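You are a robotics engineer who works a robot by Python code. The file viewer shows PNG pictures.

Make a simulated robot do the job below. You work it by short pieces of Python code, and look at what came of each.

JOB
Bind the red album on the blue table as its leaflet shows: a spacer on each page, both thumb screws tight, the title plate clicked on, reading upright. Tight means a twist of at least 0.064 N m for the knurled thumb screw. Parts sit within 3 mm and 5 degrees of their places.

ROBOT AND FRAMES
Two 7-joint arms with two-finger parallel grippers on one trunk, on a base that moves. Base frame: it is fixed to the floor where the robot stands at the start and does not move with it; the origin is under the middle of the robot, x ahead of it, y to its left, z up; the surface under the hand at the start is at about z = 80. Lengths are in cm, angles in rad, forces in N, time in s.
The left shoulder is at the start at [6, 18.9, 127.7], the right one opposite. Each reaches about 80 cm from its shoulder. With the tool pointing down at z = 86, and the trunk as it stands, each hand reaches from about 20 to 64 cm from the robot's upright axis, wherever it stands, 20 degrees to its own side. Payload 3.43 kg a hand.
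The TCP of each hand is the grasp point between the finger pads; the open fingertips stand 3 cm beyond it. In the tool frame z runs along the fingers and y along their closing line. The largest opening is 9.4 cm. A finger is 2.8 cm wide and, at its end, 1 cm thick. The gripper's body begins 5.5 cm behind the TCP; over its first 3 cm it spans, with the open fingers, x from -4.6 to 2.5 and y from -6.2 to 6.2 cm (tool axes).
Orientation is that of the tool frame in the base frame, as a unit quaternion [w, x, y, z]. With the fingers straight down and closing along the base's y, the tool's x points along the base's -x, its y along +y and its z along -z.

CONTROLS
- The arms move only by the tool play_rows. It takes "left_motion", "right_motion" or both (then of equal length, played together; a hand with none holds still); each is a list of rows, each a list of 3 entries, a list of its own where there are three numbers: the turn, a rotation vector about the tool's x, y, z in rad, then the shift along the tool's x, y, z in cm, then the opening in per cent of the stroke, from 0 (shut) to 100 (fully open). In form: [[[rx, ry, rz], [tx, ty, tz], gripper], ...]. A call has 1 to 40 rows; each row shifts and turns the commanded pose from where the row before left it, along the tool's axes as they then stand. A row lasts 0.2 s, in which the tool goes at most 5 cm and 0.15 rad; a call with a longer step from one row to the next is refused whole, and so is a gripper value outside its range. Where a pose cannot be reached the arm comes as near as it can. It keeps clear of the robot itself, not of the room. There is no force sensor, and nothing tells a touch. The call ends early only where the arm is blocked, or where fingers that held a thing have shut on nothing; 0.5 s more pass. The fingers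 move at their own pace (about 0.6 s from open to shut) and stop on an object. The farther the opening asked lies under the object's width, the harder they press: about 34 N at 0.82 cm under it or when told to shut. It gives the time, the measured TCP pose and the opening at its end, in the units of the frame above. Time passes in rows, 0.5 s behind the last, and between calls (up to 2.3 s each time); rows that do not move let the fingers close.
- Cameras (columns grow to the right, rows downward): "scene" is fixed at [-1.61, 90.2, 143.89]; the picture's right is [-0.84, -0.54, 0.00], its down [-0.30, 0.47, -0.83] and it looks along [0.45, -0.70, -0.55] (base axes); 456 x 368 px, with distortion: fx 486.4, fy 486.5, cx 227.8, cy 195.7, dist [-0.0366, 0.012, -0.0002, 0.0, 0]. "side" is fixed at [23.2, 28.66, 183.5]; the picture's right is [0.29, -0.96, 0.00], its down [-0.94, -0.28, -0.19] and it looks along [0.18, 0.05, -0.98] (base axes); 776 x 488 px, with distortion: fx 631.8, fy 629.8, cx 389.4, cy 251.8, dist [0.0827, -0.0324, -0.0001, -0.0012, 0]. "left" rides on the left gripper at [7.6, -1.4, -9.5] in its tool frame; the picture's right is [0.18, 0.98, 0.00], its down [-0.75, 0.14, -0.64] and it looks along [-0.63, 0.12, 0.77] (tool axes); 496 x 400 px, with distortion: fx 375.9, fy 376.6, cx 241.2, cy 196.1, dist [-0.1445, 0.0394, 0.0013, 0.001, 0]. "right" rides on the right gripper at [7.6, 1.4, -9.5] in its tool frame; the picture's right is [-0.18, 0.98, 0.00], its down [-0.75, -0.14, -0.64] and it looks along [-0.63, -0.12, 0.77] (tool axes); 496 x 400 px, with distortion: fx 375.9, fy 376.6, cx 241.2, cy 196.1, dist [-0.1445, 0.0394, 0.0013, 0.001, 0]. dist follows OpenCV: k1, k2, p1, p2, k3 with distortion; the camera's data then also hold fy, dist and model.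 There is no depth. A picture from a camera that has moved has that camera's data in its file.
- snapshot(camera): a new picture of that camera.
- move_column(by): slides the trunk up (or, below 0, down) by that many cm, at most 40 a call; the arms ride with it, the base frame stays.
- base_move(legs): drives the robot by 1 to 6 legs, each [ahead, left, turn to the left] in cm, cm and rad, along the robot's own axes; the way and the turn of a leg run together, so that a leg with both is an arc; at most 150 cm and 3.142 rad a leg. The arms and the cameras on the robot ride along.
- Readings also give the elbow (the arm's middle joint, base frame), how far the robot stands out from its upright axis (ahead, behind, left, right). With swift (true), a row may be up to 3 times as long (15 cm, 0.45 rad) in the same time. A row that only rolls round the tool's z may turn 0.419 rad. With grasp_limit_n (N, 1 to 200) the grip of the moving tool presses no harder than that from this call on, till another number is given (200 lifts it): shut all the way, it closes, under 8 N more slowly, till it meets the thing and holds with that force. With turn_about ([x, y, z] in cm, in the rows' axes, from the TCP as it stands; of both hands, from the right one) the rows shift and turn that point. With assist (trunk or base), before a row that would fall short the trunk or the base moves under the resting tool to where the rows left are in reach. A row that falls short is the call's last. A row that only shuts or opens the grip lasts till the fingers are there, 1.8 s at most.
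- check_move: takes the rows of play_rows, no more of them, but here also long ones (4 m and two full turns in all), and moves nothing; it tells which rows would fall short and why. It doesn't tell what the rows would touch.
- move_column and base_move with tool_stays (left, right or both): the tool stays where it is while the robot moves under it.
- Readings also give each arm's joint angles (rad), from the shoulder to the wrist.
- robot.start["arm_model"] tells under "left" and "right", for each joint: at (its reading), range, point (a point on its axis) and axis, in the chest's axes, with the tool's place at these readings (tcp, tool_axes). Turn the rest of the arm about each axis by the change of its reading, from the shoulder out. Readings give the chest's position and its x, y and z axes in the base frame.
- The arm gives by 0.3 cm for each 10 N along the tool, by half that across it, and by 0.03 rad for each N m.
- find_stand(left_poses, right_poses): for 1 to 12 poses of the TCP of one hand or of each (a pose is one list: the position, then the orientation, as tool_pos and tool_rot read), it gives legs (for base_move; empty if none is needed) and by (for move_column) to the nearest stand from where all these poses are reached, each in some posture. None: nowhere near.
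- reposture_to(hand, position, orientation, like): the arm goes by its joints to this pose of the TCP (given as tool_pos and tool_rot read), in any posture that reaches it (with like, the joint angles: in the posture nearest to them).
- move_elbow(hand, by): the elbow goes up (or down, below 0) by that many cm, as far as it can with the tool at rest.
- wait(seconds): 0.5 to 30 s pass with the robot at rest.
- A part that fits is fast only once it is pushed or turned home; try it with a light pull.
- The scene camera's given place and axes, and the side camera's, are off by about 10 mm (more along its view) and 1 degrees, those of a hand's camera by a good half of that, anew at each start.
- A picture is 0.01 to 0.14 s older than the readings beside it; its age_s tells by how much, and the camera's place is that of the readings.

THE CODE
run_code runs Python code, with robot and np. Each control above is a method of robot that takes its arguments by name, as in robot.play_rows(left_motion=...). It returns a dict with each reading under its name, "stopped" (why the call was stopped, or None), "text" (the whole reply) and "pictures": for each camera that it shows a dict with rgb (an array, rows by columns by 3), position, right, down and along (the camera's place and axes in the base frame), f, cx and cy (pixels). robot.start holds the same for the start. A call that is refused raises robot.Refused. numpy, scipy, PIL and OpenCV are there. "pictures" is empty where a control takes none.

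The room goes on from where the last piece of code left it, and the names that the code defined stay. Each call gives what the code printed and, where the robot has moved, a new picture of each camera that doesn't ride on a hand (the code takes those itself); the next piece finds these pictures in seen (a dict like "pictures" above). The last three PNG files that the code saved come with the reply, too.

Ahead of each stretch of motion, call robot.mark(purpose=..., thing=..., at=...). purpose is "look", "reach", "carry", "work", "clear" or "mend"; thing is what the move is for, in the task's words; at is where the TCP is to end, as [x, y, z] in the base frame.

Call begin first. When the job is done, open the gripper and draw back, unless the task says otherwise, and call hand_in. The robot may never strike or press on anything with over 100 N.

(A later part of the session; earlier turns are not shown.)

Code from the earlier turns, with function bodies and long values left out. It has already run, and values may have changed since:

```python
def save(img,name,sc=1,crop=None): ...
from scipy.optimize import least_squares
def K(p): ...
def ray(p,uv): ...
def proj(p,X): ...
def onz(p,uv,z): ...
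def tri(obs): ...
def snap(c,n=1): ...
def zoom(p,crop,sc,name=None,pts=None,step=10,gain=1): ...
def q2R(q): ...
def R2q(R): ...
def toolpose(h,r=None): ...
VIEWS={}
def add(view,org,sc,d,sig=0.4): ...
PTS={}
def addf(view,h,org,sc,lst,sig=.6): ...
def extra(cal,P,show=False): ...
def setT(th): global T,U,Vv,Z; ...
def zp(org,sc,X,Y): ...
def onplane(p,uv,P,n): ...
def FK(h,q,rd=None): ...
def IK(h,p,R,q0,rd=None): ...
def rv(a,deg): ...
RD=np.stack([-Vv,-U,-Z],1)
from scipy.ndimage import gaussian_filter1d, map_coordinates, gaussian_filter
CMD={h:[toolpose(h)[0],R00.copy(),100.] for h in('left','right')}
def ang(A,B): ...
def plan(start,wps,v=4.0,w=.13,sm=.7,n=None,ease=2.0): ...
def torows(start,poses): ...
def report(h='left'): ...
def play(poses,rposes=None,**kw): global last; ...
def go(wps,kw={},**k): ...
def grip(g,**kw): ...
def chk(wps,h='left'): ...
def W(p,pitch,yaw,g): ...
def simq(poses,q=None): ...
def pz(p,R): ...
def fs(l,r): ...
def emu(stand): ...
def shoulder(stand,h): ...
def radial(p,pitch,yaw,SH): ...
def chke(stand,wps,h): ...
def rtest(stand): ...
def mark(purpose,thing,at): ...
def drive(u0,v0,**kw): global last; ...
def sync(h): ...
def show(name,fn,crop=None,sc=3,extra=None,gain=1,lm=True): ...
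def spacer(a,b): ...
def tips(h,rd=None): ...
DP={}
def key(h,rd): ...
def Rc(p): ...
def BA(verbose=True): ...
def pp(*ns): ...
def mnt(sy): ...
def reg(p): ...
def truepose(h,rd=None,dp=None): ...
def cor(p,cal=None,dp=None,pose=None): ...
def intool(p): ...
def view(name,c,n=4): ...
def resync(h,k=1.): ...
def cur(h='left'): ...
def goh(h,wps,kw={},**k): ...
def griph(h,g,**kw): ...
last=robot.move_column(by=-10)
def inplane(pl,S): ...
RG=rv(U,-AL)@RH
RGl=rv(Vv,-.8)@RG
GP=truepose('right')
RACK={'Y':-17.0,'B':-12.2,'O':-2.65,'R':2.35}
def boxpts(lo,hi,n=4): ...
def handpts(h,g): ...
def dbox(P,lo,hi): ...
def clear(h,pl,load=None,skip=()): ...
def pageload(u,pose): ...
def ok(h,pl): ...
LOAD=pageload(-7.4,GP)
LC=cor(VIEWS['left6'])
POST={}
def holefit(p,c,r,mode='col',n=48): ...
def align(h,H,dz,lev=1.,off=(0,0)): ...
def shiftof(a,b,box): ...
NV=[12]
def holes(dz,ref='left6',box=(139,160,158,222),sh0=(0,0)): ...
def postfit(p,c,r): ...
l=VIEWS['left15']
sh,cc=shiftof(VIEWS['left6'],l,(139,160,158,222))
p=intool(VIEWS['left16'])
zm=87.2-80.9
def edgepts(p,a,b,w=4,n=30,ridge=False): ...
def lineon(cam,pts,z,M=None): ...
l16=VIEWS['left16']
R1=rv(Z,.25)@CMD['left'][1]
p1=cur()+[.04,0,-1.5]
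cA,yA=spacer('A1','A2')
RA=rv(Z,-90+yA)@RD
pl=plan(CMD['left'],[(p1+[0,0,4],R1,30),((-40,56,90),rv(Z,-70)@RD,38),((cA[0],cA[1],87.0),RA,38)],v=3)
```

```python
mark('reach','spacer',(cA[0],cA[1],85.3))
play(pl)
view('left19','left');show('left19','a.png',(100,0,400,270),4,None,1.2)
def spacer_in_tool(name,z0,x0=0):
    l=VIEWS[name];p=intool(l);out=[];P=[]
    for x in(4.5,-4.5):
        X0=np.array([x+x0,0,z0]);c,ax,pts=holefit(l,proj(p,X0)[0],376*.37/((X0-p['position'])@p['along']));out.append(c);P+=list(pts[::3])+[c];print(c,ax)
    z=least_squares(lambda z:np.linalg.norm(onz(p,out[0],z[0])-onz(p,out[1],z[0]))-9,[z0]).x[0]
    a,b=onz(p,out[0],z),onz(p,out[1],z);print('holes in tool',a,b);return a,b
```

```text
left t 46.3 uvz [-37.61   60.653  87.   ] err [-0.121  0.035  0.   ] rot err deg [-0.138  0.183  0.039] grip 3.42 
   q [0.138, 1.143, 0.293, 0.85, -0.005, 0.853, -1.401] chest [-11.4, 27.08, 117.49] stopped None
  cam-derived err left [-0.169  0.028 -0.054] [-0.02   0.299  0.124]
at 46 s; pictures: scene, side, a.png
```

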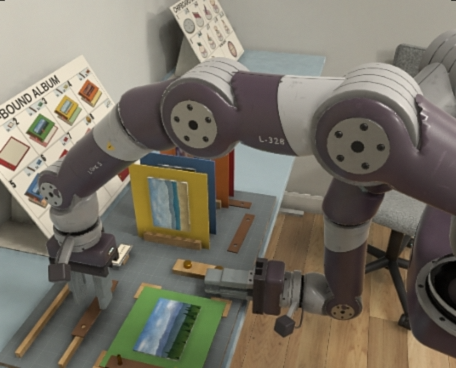

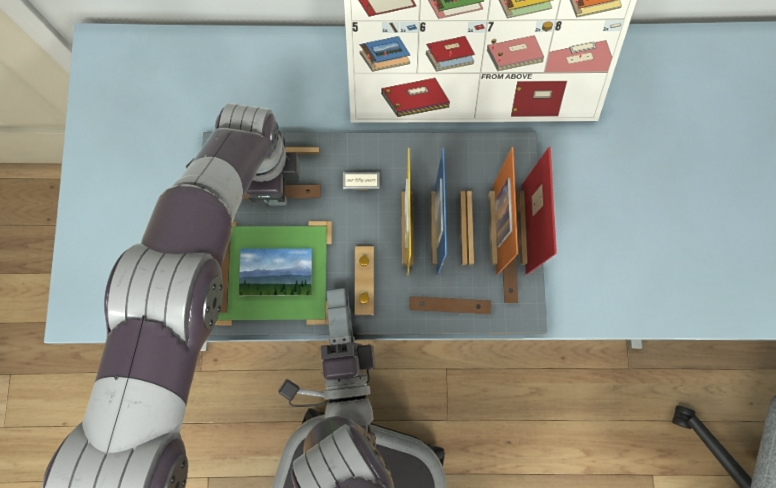

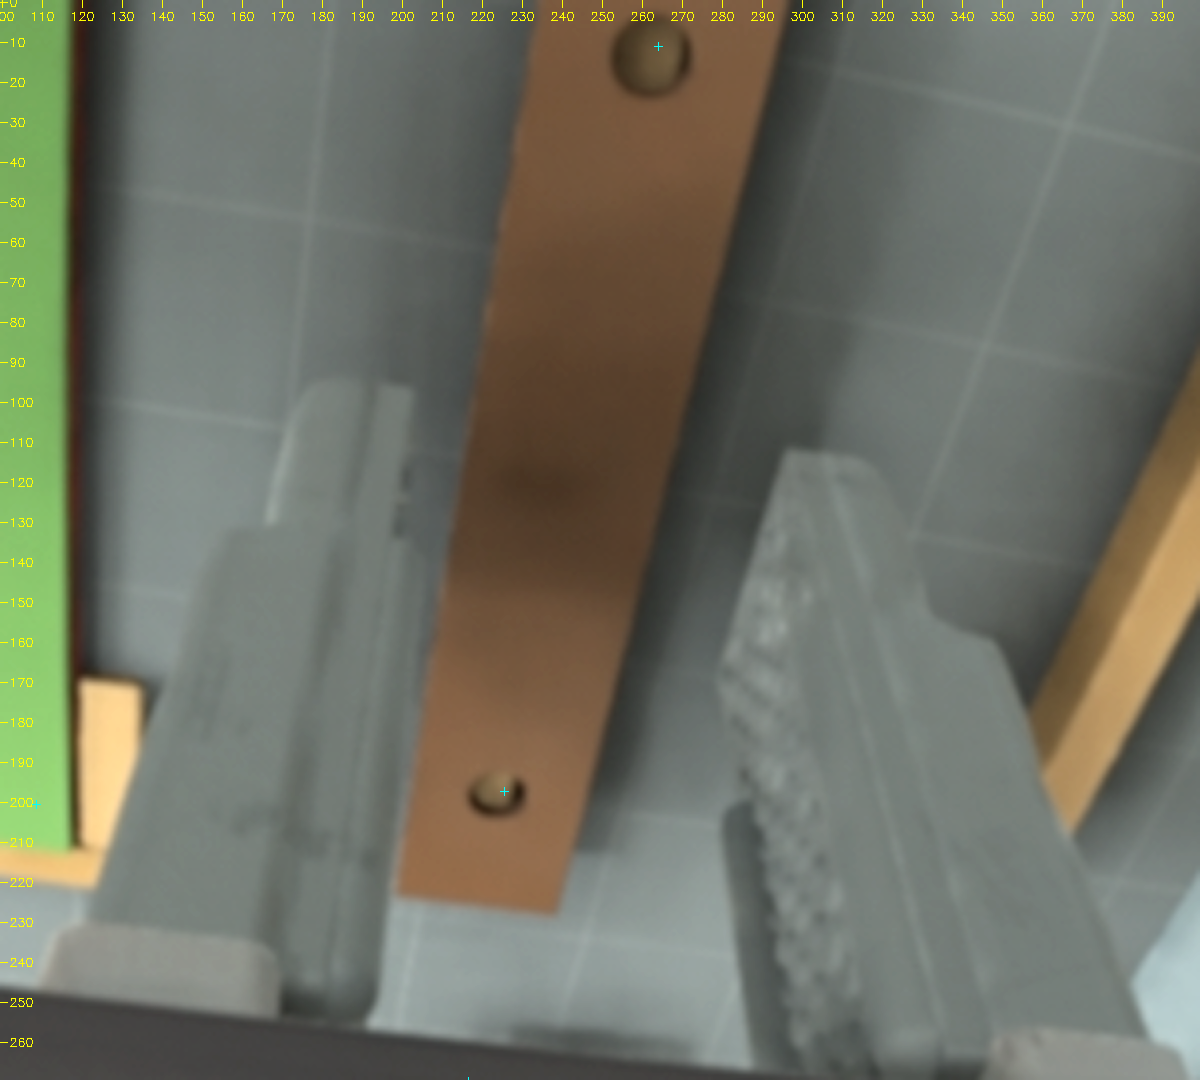

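```python
a,b=spacer_in_tool('left19',4.55)
m=(a+b)/2;assert abs(m[2]-4.6)<.25
p1=cur()+(CMD['left'][1]@(m-[.0,.03,2.85]))@T
pl=plan(CMD['left'],[(p1,RA,34)],n=3);pl+=[pl[-1],[pl[-1][0],pl[-1][1],0]]
play(pl)
view('left20','left');show('left20','a.png',(100,0,400,270),3,None,1.2,lm=False)
assert 1.9<last['left_grip_width']<2.4
WAIT=np.array([-53.2,45.3,89.8])
mark('carry','spacer',WAIT)
pl=plan(CMD['left'],[(p1+[0,-.3,3.2],RA,0),((-42,55,90),rv(Z,-65)@RD,0),(WAIT,RD,0)],v=3)
ok('left',pl);play(pl)
view('left21','left');show('left21','b.png',(0,0,400,270),4,[POST['n'],POST['f']],1.1,lm=False)
```

```text
[262.434  13.66 ] (20.479835510253906, 21.95997428894043)
[223.695 198.205] (11.606295585632324, 14.803330421447754)
holes in tool [ 4.237 -0.059  4.622] [-4.763 -0.121  4.622]
left t 48.2 uvz [-37.464  60.546  85.24 ] err [-0.24   0.044  0.012] rot err deg [0.022 0.161 0.131] grip 2.15 
   q [0.134, 1.185, 0.295, 0.827, -0.003, 0.831, -1.396] chest [-11.4, 27.08, 117.49] stopped None
  cam-derived err left [-0.226  0.086 -0.221] [0.099 0.222 0.194]
every row is in reach
left t 51.8 uvz [-53.32   45.405  89.68 ] err [-0.12   0.105 -0.12 ] rot err deg [ 0.227 -0.033 -0.048] grip 2.15 
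   q [0.492, 0.538, 0.663, 1.525, 0.0, 0.412, -0.204] chest [-11.39, 27.06, 117.44] stopped None
  cam-derived err left [-0.155  0.025 -0.184] [-0.134  0.059 -0.066]
at 52 s; pictures: scene, side, a.png, b.png
```

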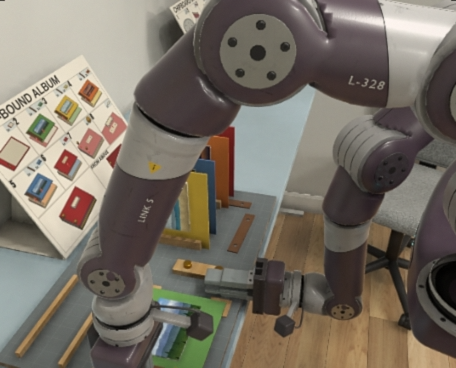

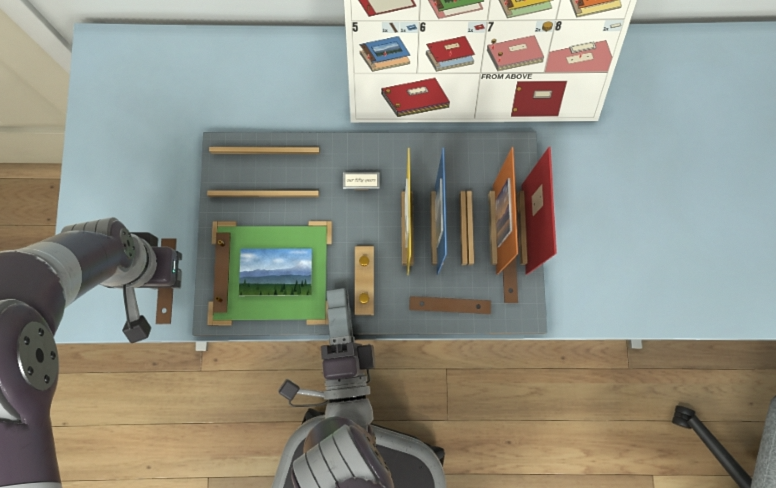

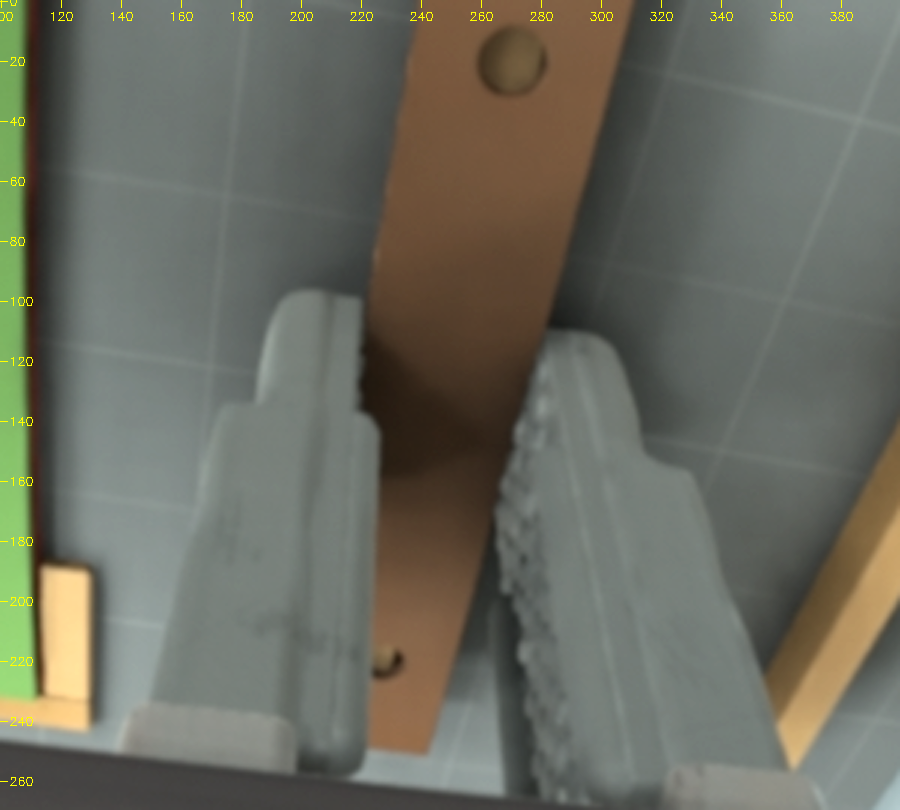

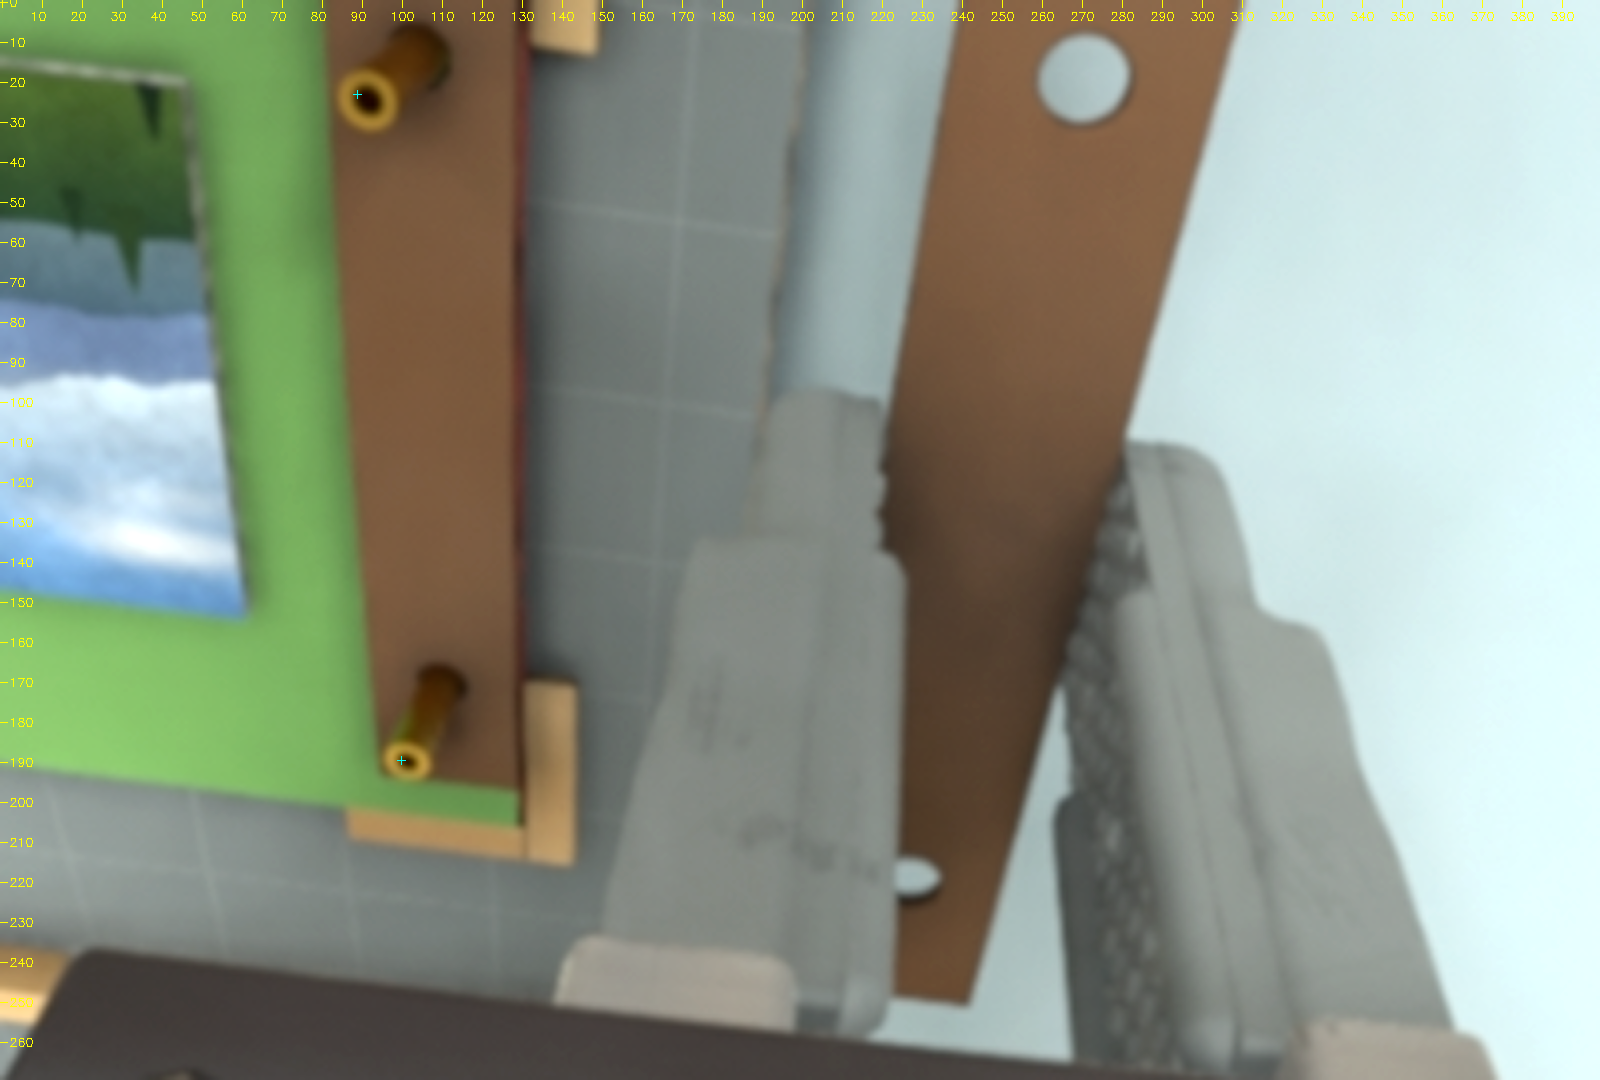

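```python
def anchor(name):
    global LC,REF
    l=VIEWS[name];k=key('left',l['rd']);DP.pop(k,None);c0=cor(l)
    px=[postfit(l,proj(c0,POST[j])[0]+[1,.5],r) for j,r in(('n',5.5),('f',3.5))]
    f=lambda d:np.concatenate([(proj(cor(l,dp={k:d}),np.array([POST['n'],POST['f']]))-px).ravel()/.15,d/np.array([.1]*3+[.002]*3)])
    r=least_squares(f,np.zeros(6));DP[k]=r.x;LC=cor(l);REF=name;print('posts px',px,'dp',r.x[:3]@T,np.degrees(r.x[3:]@T),r.fun[:4]*.15)
anchor('left21')
def grasp_page(c,via):
    global GP,LOAD
    g=PTS[c+'tn']@T;pg=np.array([g[0]+.07,46.88+1.27,96.92])
    pl=plan(CMD['right'],via+[((pg[0],42.3,97.5),RGl,24),(pg,RGl,20)],v=3.5,sm=.5)
    r=clear('right',pl);ok('right',pl);assert min(x[0] for x in r.values())>.25
    mark('reach',NAMES[c],pg)
    play(None,pl+[pl[-1],[pl[-1][0],pl[-1][1],0]])
    i=NV[0]=NV[0]+1;view('right%d'%i,'right');show('right%d'%i,'a.png',(150,0,350,280),3,gain=1.8,lm=False)
    GP=truepose('right');LOAD=pageload(RACK[c],GP);print(GP[0]@T)
NAMES=dict(G='green page',Y='yellow page',O='orange page',B='blue page',R='front cover');NV[0]=21
grasp_page('Y',[((-27,39.6,89),rv(Vv,70)@RG,16),((-19,40.5,96),rv(Vv,12)@RG,22)])
```

```text
posts px [array([91.543, 24.591]), array([101.297, 189.912])] dp [ 0.075 -0.08   0.067] [-0.027 -0.021  0.096] [-0.053 -0.017  0.062  0.015]
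16 {'Y': (0.41, 15), 'B': (1.81, 14), 'O': (10.03, 15), 'R': (14.74, 15), 'table': (0.82, 0), 'mat': (0.98, 0), 'screws': (0.58, 0), 'plate': (16.26, 15), 'other': (16.25, 2)}
every row is in reach
right t 56.7 uvz [-17.195  48.274  97.14 ] err [-0.149  0.124  0.22 ] rot err deg [0.34  0.281 0.941] grip 0.58 
   q [-0.529, 0.864, 0.606, 1.677, 0.229, -1.478, -0.009] chest [-11.29, 27.14, 117.84] stopped None
  cam-derived err right [-0.142  0.073  0.059] [0.232 0.327 0.747]
[-17.192  48.249  97.059]
at 57 s; pictures: scene, side, a.png
```

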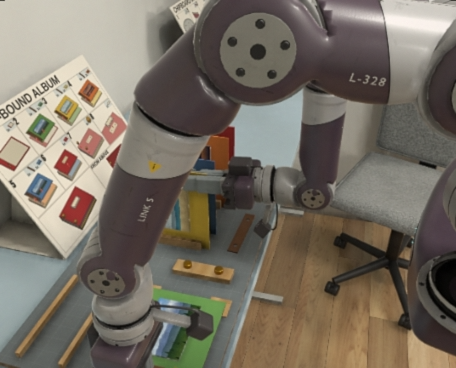

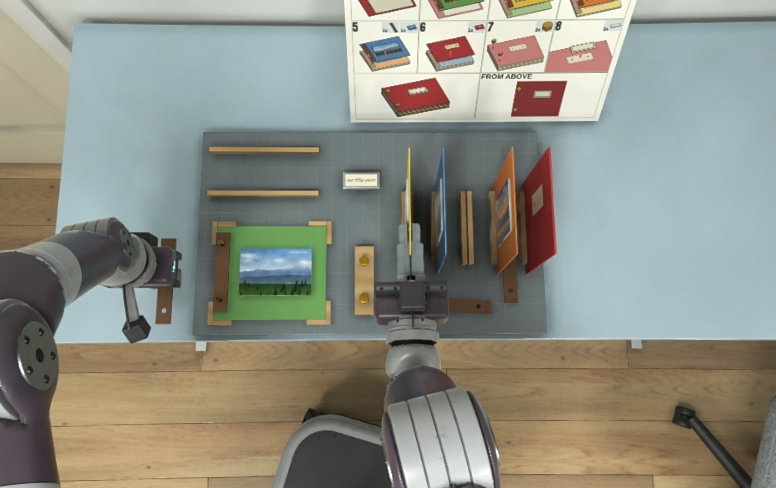

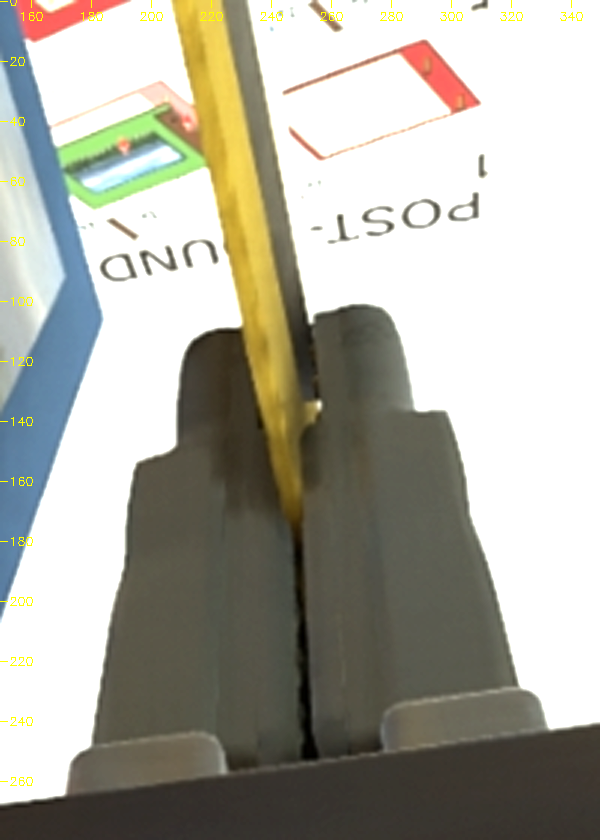

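```python
RP=rv(Z,.1)@rv(U,.94)@rv(Vv,85)@RG;HOV=np.array([-31.88,41.12,85.95])
RGy=rv(Z,1.2)@RGl
p1=cur('right');del RACK['Y']
pl=plan(CMD['right'],[(p1+[-.08,0,1],RGy,0),(p1+[-.12,0,5],RGy,0),((-21.5,45.5,101),rv(Vv,35)@RG,0),((-28.5,41.8,93),rv(Vv,80)@RG,0),(HOV+[.3,0,2.5],RP,0),(HOV,RP,0)],v=3,w=.12,sm=.5)
r=clear('right',pl,LOAD);ok('right',pl);print([(q[0]@T).round(1).tolist() for q in pl[:5]])
assert min(r[k][0] for k in r if k not in('mat','table'))>1
mark('carry','yellow page',HOV-[0,0,1.9])
play(None,pl)
BOX=(134,163,152,225)
H=holes(.95,REF,BOX)
```

```text
19 {'B': (2.49, 0), 'O': (10.02, 0), 'R': (14.73, 0), 'table': (0.85, 0), 'mat': (0.25, 0), 'screws': (2.96, 4), 'plate': (3.34, 4), 'other': (3.64, 17)}
every row is in reach
[[-17.1, 48.1, 97.6], [-17.2, 48.1, 99.7], [-17.4, 48.0, 101.5], [-18.1, 47.5, 101.7], [-18.9, 47.1, 101.5]]
right t 60.8 uvz [-31.713  41.124  85.97 ] err [0.167 0.004 0.02 ] rot err deg [-0.038 -0.039  0.206] grip 0.56 
   q [-0.997, 1.293, 0.642, 1.255, 0.602, -1.618, 1.508] chest [-11.41, 27.11, 117.6] stopped None
  cam-derived err left [-0.09   0.071 -0.039] [-0.003  0.086 -0.201]
view 22 shift [ 1.107 -0.221] 0.938071310937411
n hole-post [-0.034 -0.24   0.826] [array([0.1, 0.4]), array([0. , 0.1])] [15.5 18.9] [4.1 4.5]
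f hole-post [-0.039 -0.27   0.777] [array([0.2, 0.3]), array([0.1, 0.1])] [ 9.4 13.4] [4.  4.3]
dist 8.993343649293701
at 61 s; pictures: scene, side, a.png
```

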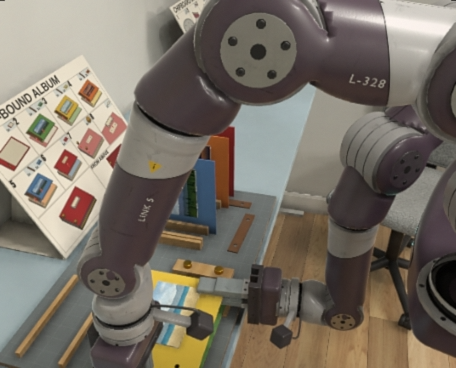

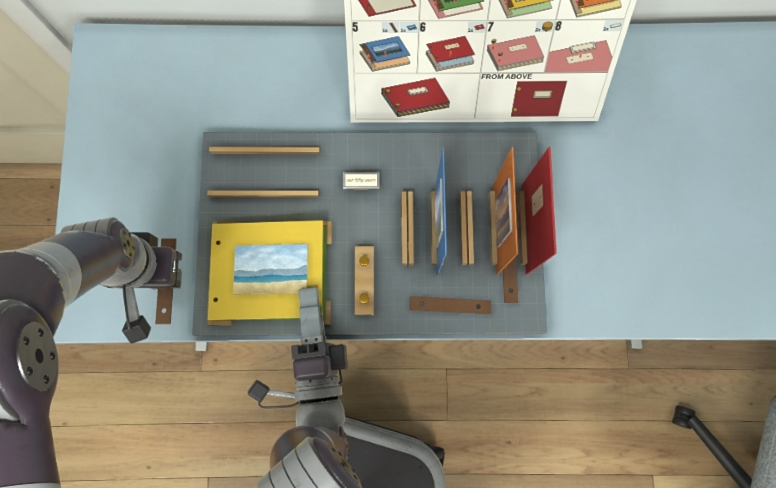

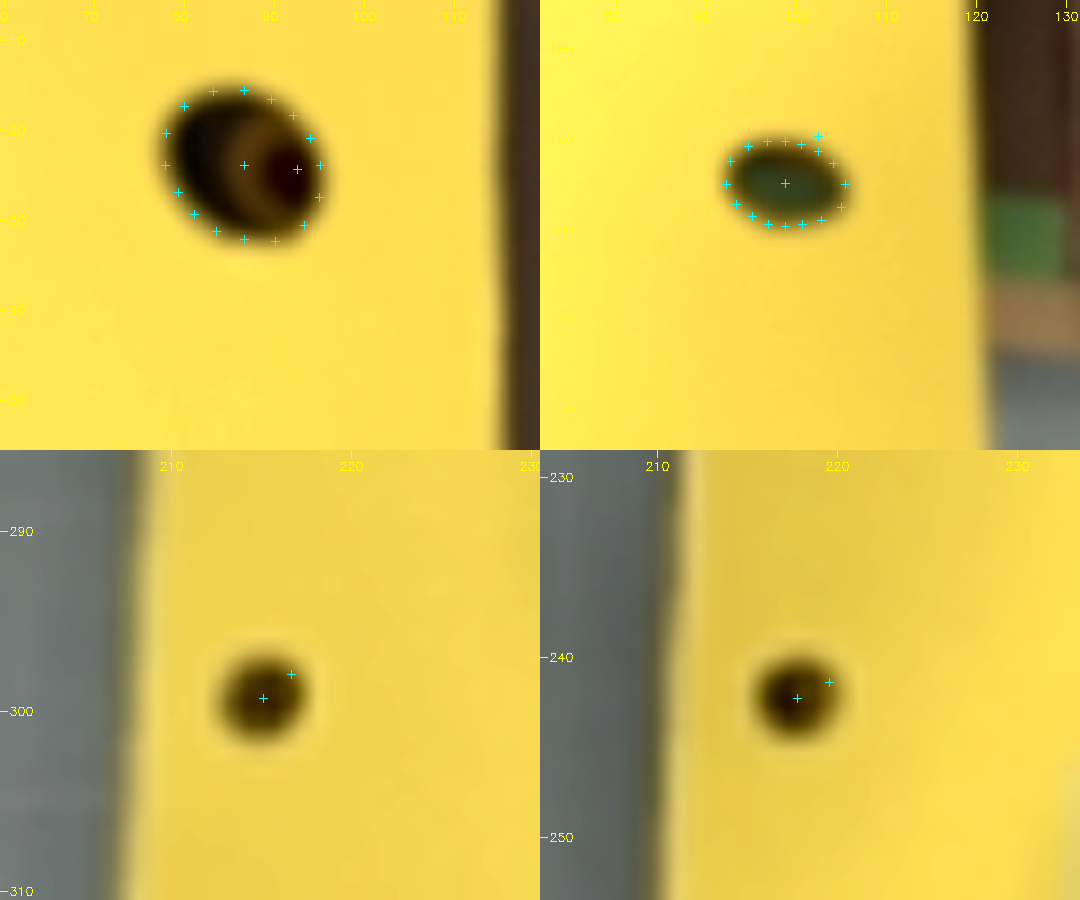

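```python
p1,R1=align('right',H,.3)
goh('right',[(p1,R1,0)],n=2)
H=holes(.35,REF,BOX)
```

```text
shift [ 0.036  0.255 -0.501] turn [ 0.314  0.001 -0.033]
right t 61.6 uvz [-31.771  41.35   85.56 ] err [ 0.076 -0.008  0.145] rot err deg [-0.005 -0.072  0.141] grip 0.56 
   q [-0.991, 1.316, 0.634, 1.232, 0.595, -1.616, 1.503] chest [-11.42, 27.1, 117.6] stopped None
  cam-derived err left [-0.093  0.061 -0.04 ] [-0.01   0.079 -0.196]
view 23 shift [ 0.625 -0.174] 0.9571057562666355
n hole-post [-0.025  0.04   0.419] [array([0. , 0.1]), array([0., 0.])] [14.9 18.6] [4.  4.2]
f hole-post [-0.037  0.017  0.405] [array([0.1, 0.1]), array([0., 0.])] [ 9.1 12.9] [3.9 4.4]
dist 9.000155828831646
at 62 s; pictures: scene, side, a.png
```

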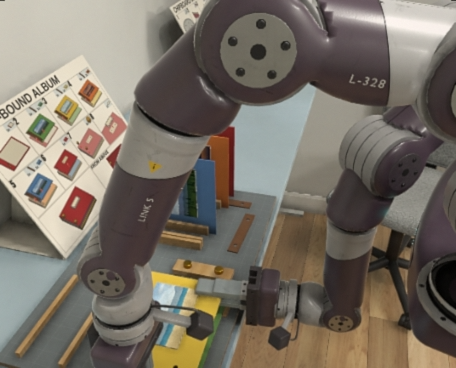

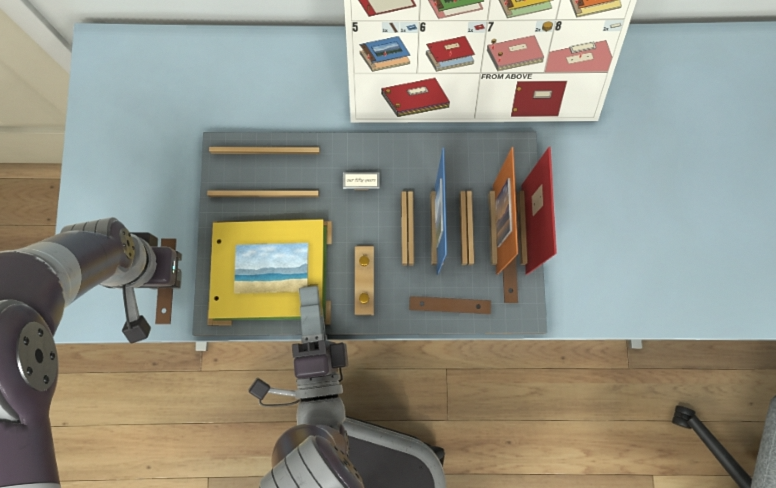

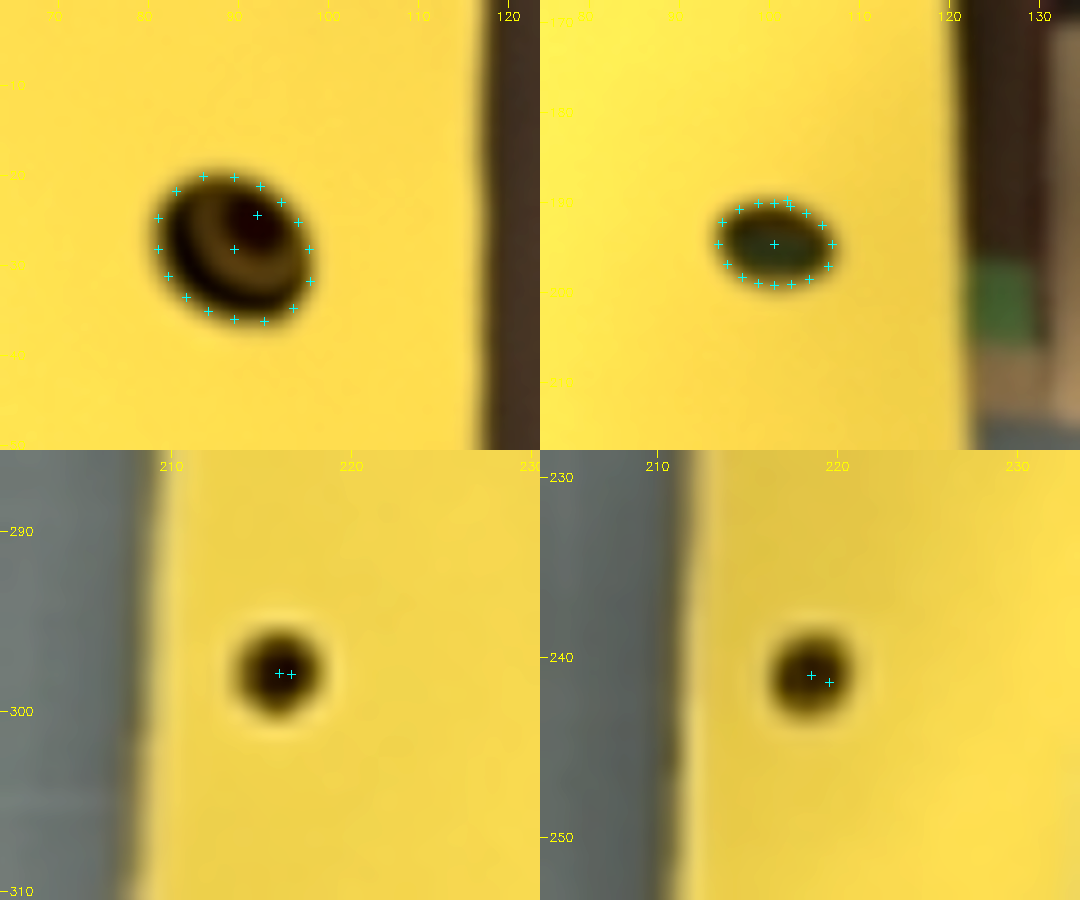

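```python
def lower_page(H,zfin,tilt):
    d=((POST['n']+POST['f']-H['n']-H['f'])/2)@T;p0=cur('right');R0=CMD['right'][1]
    pa=p0+[d[0],d[1],-.2];pb=np.array([pa[0],pa[1],max(zfin,p0[2]-.8)]);pc=np.array([pa[0]-.033*tilt,pa[1],zfin])
    pl=plan(CMD['right'],[(pa,R0,0)],n=1);pl+=plan(pl[-1],[(pb,R0,0),(pc,rv(Vv,-tilt)@R0,0)],n=4,ease=1,sm=0,v=.4,w=.03)
    play(None,pl)
    i=NV[0]=NV[0]+1;view('left%d'%i,'left');show('left%d'%i,'a.png',(0,0,240,260),3,lm=False)
    view('right%d'%i,'right');show('right%d'%i,'b.png',(100,0,350,280),3,gain=1.3,lm=False)
lower_page(H,84.2,2.)
```

```text
right t 63.0 uvz [-31.979  41.318  84.33 ] err [-0.096 -0.011  0.13 ] rot err deg [ 0.023 -0.151  0.255] grip 0.56 
   q [-0.991, 1.363, 0.616, 1.19, 0.595, -1.606, 1.463] chest [-11.42, 27.11, 117.6] stopped None
  cam-derived err left [-0.102  0.064 -0.04 ] [-0.009  0.076 -0.196]
  cam-derived err right [-0.153  0.055  0.19 ] [-0.025  0.049  0.231]
at 63 s; pictures: scene, side, a.png, b.png
```

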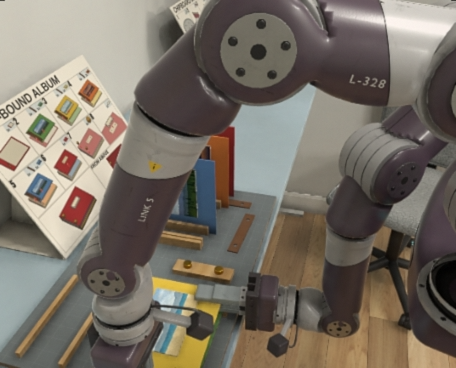

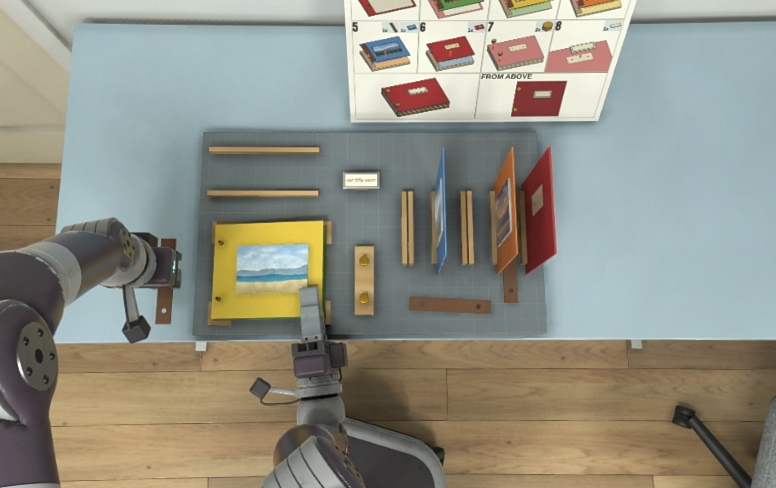

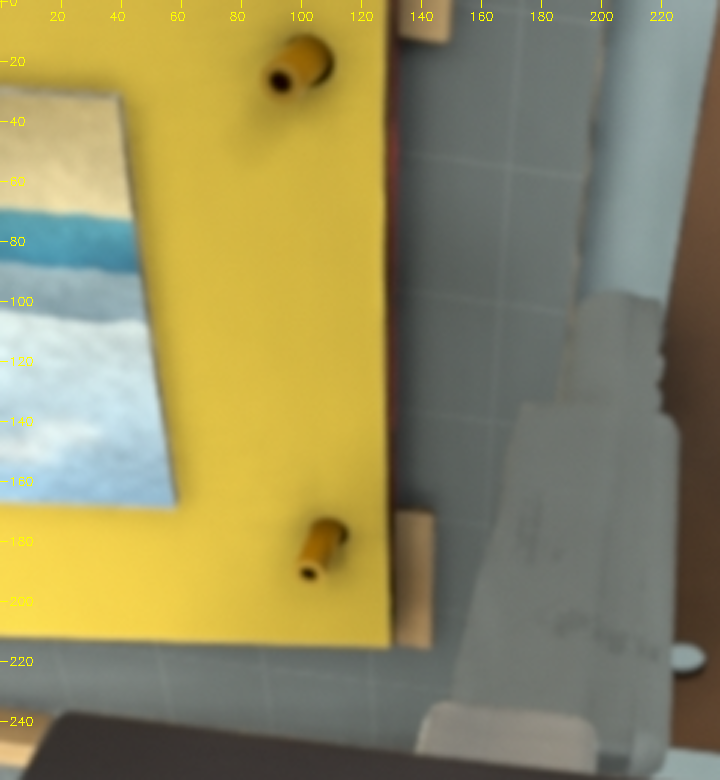

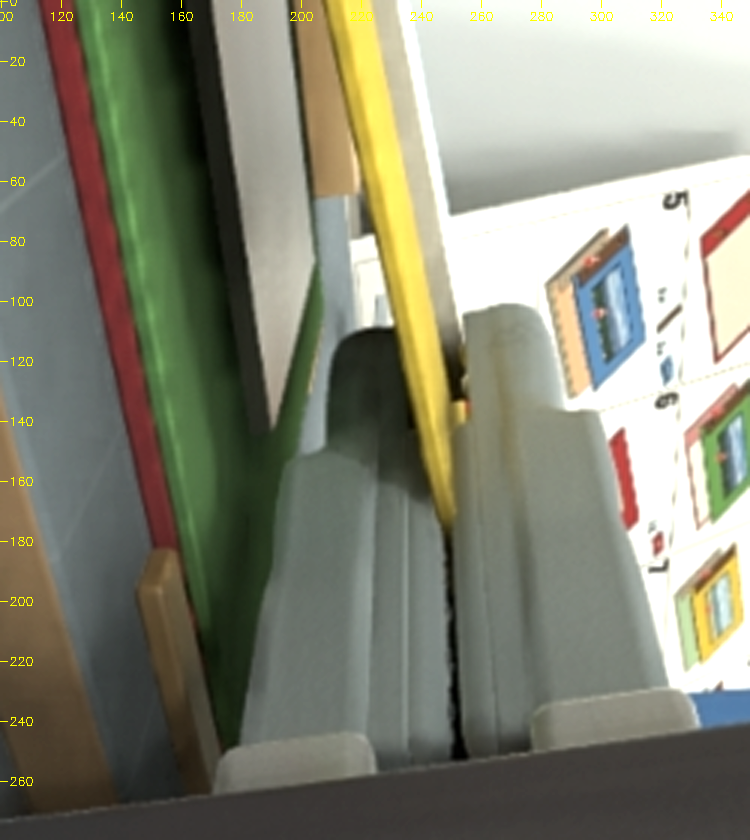

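```python
def release_page(nm,v=1.2):
    p1=cur('right');R1=CMD['right'][1];pe=np.array([-27.5,p1[1]-.3,p1[2]-.1])
    mark('clear',nm,pe)
    pl=[[CMD['right'][0],R1,14]];pl+=plan(pl[-1],[(pe,R1,14)],v=v)
    ok('right',pl);play(None,pl)
    i=NV[0]=NV[0]+1;view('left%d'%i,'left');show('left%d'%i,'a.png',(0,0,400,270),3,lm=False)
    view('right%d'%i,'right');show('right%d'%i,'b.png',(100,0,350,280),3,gain=1.3,lm=False);return 'left%d'%i
nm=release_page('yellow page')
def reposts(nm):
    l=VIEWS[nm];sh,cc=shiftof(VIEWS[REF],l,BOX);print(sh,cc)
    for k,r in(('n',5.5),('f',3.5)):
        c=postfit(l,proj(LC,POST[k])[0]+sh,r);POST[k]=onz(LC,c-sh,83.526);print(k,c,POST[k]@T)
reposts(nm)
def held_spacer(nm,x0=0):
    l=VIEWS[nm];p=intool(l);X0=np.array([4.5+x0,0,2.95]);c,ax,_=holefit(l,proj(p,X0)[0],11.5)
    e=proj(p,np.array([-6.5+x0,.55,2.95]))[0];E=edgepts(l,e-[5,.5],e+[5,.5],w=5,n=6).mean(0)
    z=least_squares(lambda z:onz(p,c,z[0])[0]-onz(p,E,z[0])[0]-11.0,[3.]).x[0];a=onz(p,c,z);print(c,ax,E,a);return a
held_spacer('left15');a=held_spacer(nm)
```

```text
every row is in reach
right t 65.5 uvz [-27.626  41.147  84.11 ] err [-0.126  0.118  0.01 ] rot err deg [-0.146 -0.074  0.291] grip 1.36 
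   q [-0.881, 1.333, 0.679, 1.244, 0.489, -1.682, 1.501] chest [-11.41, 27.09, 117.6] stopped None
  cam-derived err left [-0.093  0.06  -0.04 ] [-0.014  0.079 -0.197]
  cam-derived err right [-0.191  0.208  0.191] [-0.125 -0.116  0.251]
[ 0.479 -0.048] 0.9782146336380826
n [92.022 26.3  ] [-46.441  42.993  83.526]
f [101.904 190.386] [-46.476  51.977  83.526]
[269.966  15.457] (20.787662506103516, 22.23445701599121) [231.292 245.073] [4.588 0.025 3.036]
[270.308  19.016] (21.0060977935791, 22.539962768554688) [230.823 249.766] [4.544 0.025 2.76 ]
at 66 s; pictures: scene, side, a.png, b.png
```

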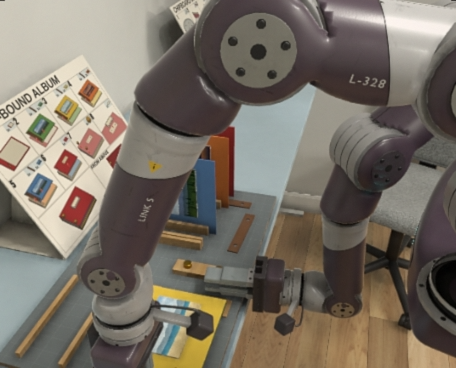

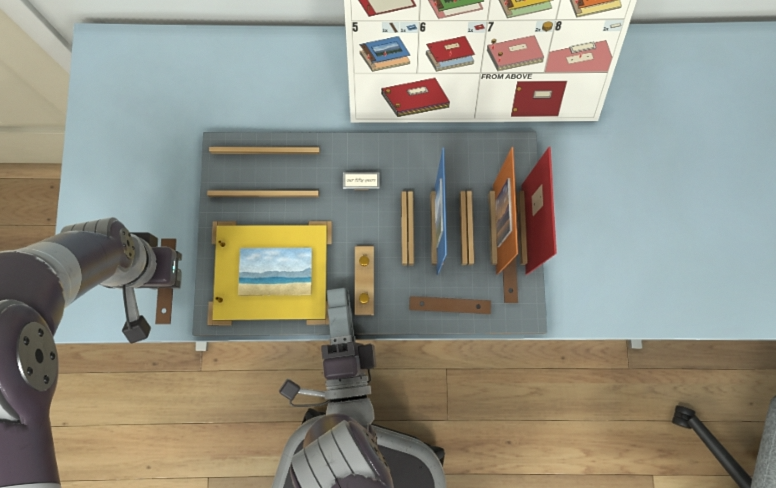

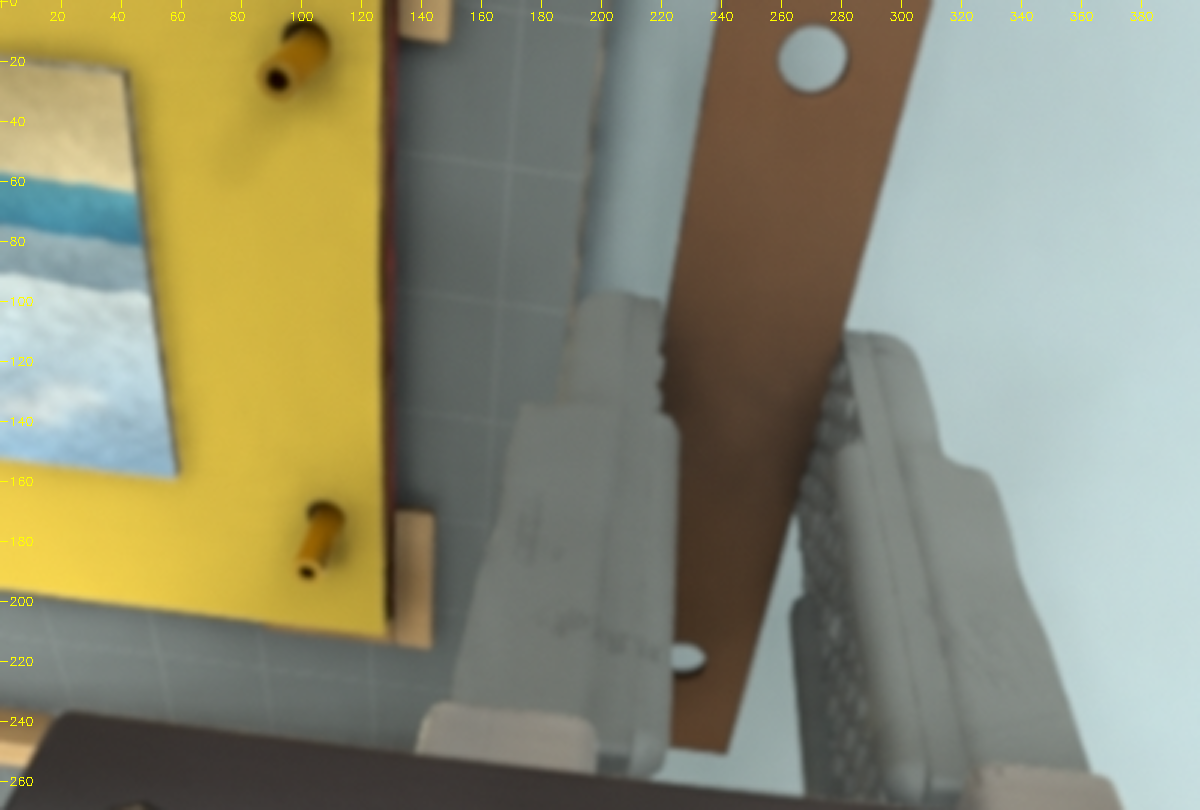

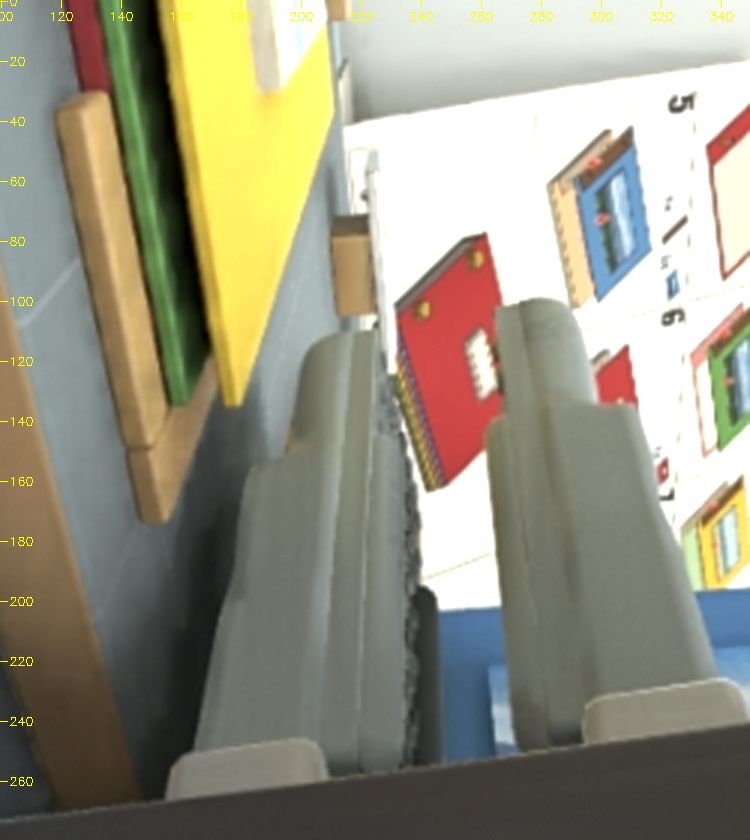

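```python
RS=rv(Z,.25)@RD
def hover_spacer(a,zfin):
    global SPN
    SPN=a+[-.043,.015,.044];PM=(POST['n']+POST['f'])/2@T
    tgt=PM+[0,0,.65]-(RS@(SPN-[4.5,0,0]))@T
    mark('carry','spacer',(tgt[0],tgt[1],zfin))
    go([(tgt+[-.8,-.2,1.4],RS,0),(tgt,RS,0)],v=2.2)
    return look_spacer(.6)
def look_spacer(dz):
    i=NV[0]=NV[0]+1;l=view('left%d'%i,'left');p=intool(l);c0=proj(p,SPN+[0,0,dz])[0]
    l2=dict(l);l2['rgb']=l['rgb'][...,[1,1,2]]
    c=postfit(l2,c0,7);d=onz(p,c,SPN[2]+dz)-SPN;print('view',i,'post-hole in tool',d,c0,c)
    zm=SPN[2]+dz+83.526-80.9
    for nm,A,B,rg in[('grid',(4.6,3.05,zm),(.4,3.05,zm),1),('mat',(4.8,4.3,zm),(-1.8,4.3,zm),0)]:
        print(nm,lineon(p,edgepts(l,*proj(p,np.array([A,B])),w=5,ridge=rg),zm))
    zoom(l,(100,0,400,270),4,'a.png',[c0,c],gain=1.2);return d
d=hover_spacer(a,85.25)
```

```text
left t 67.4 uvz [-46.623  47.604  86.84 ] err [-0.205  0.118 -0.14 ] rot err deg [0.    0.    0.059] grip 2.15 
   q [0.314, 0.648, 0.663, 1.426, -0.003, 0.403, -0.016] chest [-11.4, 27.07, 117.6] stopped None
  cam-derived err left [-0.31   0.13  -0.178] [-0.127  0.035  0.132]
view 27 post-hole in tool [-0.068 -0.047  0.6  ] [269.037  15.367] [267.226  17.119]
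grid (np.float64(-0.39), np.float64(2.979), np.float64(0.0047))
mat (np.float64(-0.54), np.float64(4.218), np.float64(0.0069))
at 67 s; pictures: scene, side, a.png
```

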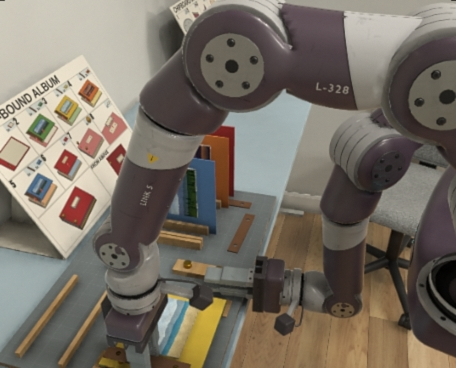

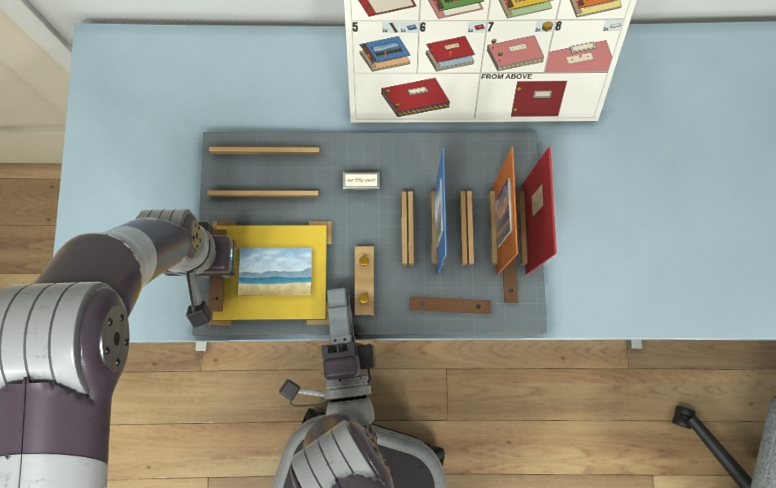

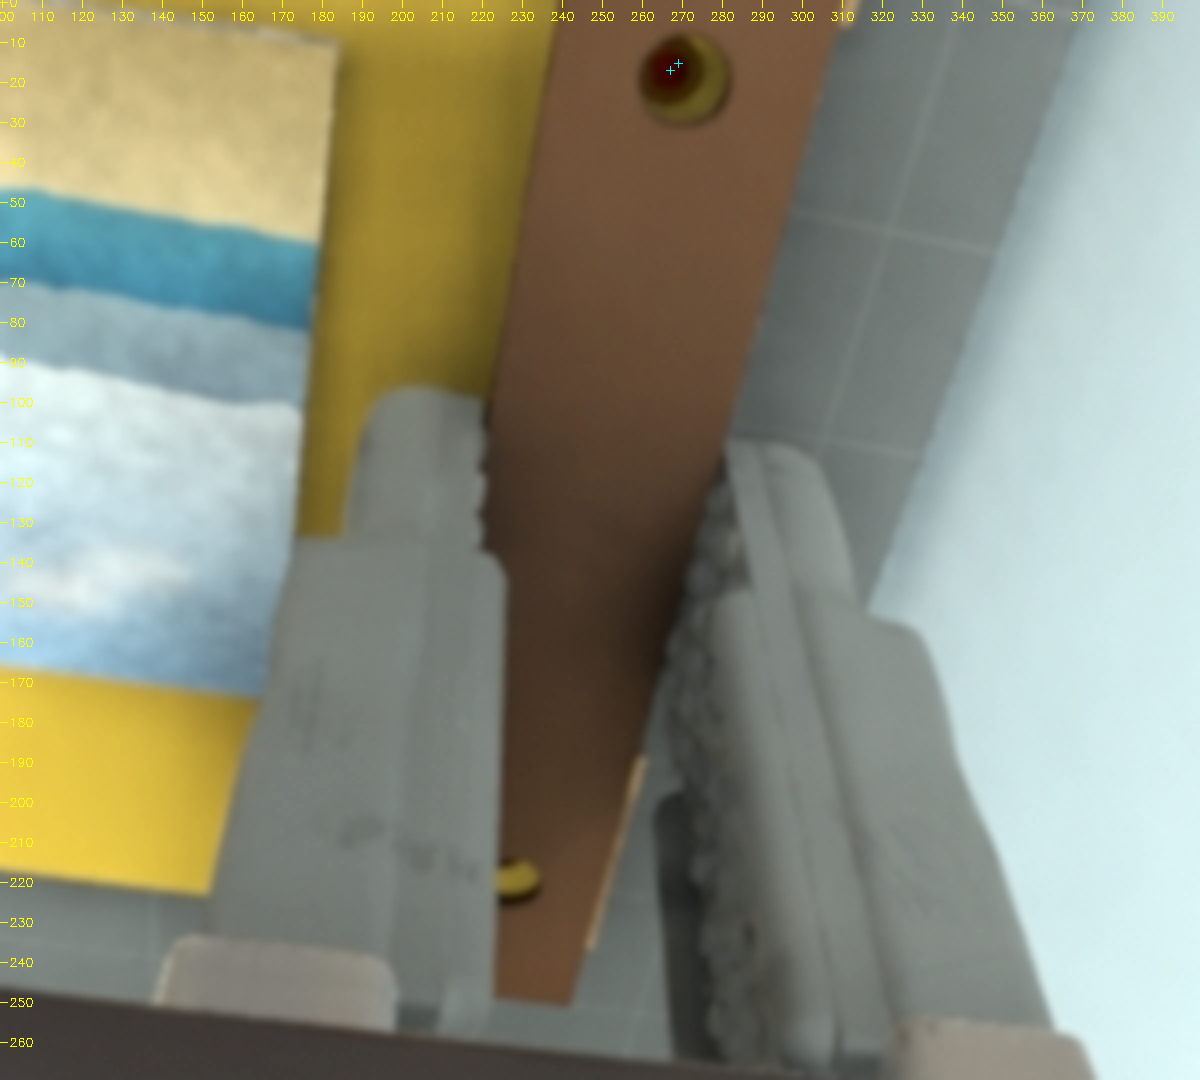

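```python
def lower_spacer(d,yaw,zfin,n=4):
    R1=rv(Z,yaw)@CMD['left'][1];pa=cur()+(R1@np.array([d[0],d[1],.15]))@T
    pl=plan(CMD['left'],[(pa,R1,0)],n=1);pl+=plan(pl[-1],[((pa[0],pa[1],zfin),R1,0)],n=n,ease=1.5);play(pl)
    i=NV[0]=NV[0]+1;view('left%d'%i,'left');show('left%d'%i,'a.png',(100,0,400,270),3,None,1.2,lm=False)
lower_spacer([-.06,-.08],-.15,85.3)
```

```text
left t 68.7 uvz [-46.581  47.675  85.47 ] err [-0.243  0.129  0.17 ] rot err deg [-0.016 -0.113  0.322] grip 2.15 
   q [0.312, 0.695, 0.667, 1.396, -0.003, 0.382, -0.014] chest [-11.39, 27.07, 117.6] stopped None
  cam-derived err left [-0.144  0.093  0.077] [-0.169  0.074  0.31 ]
at 69 s; pictures: scene, side, a.png
```

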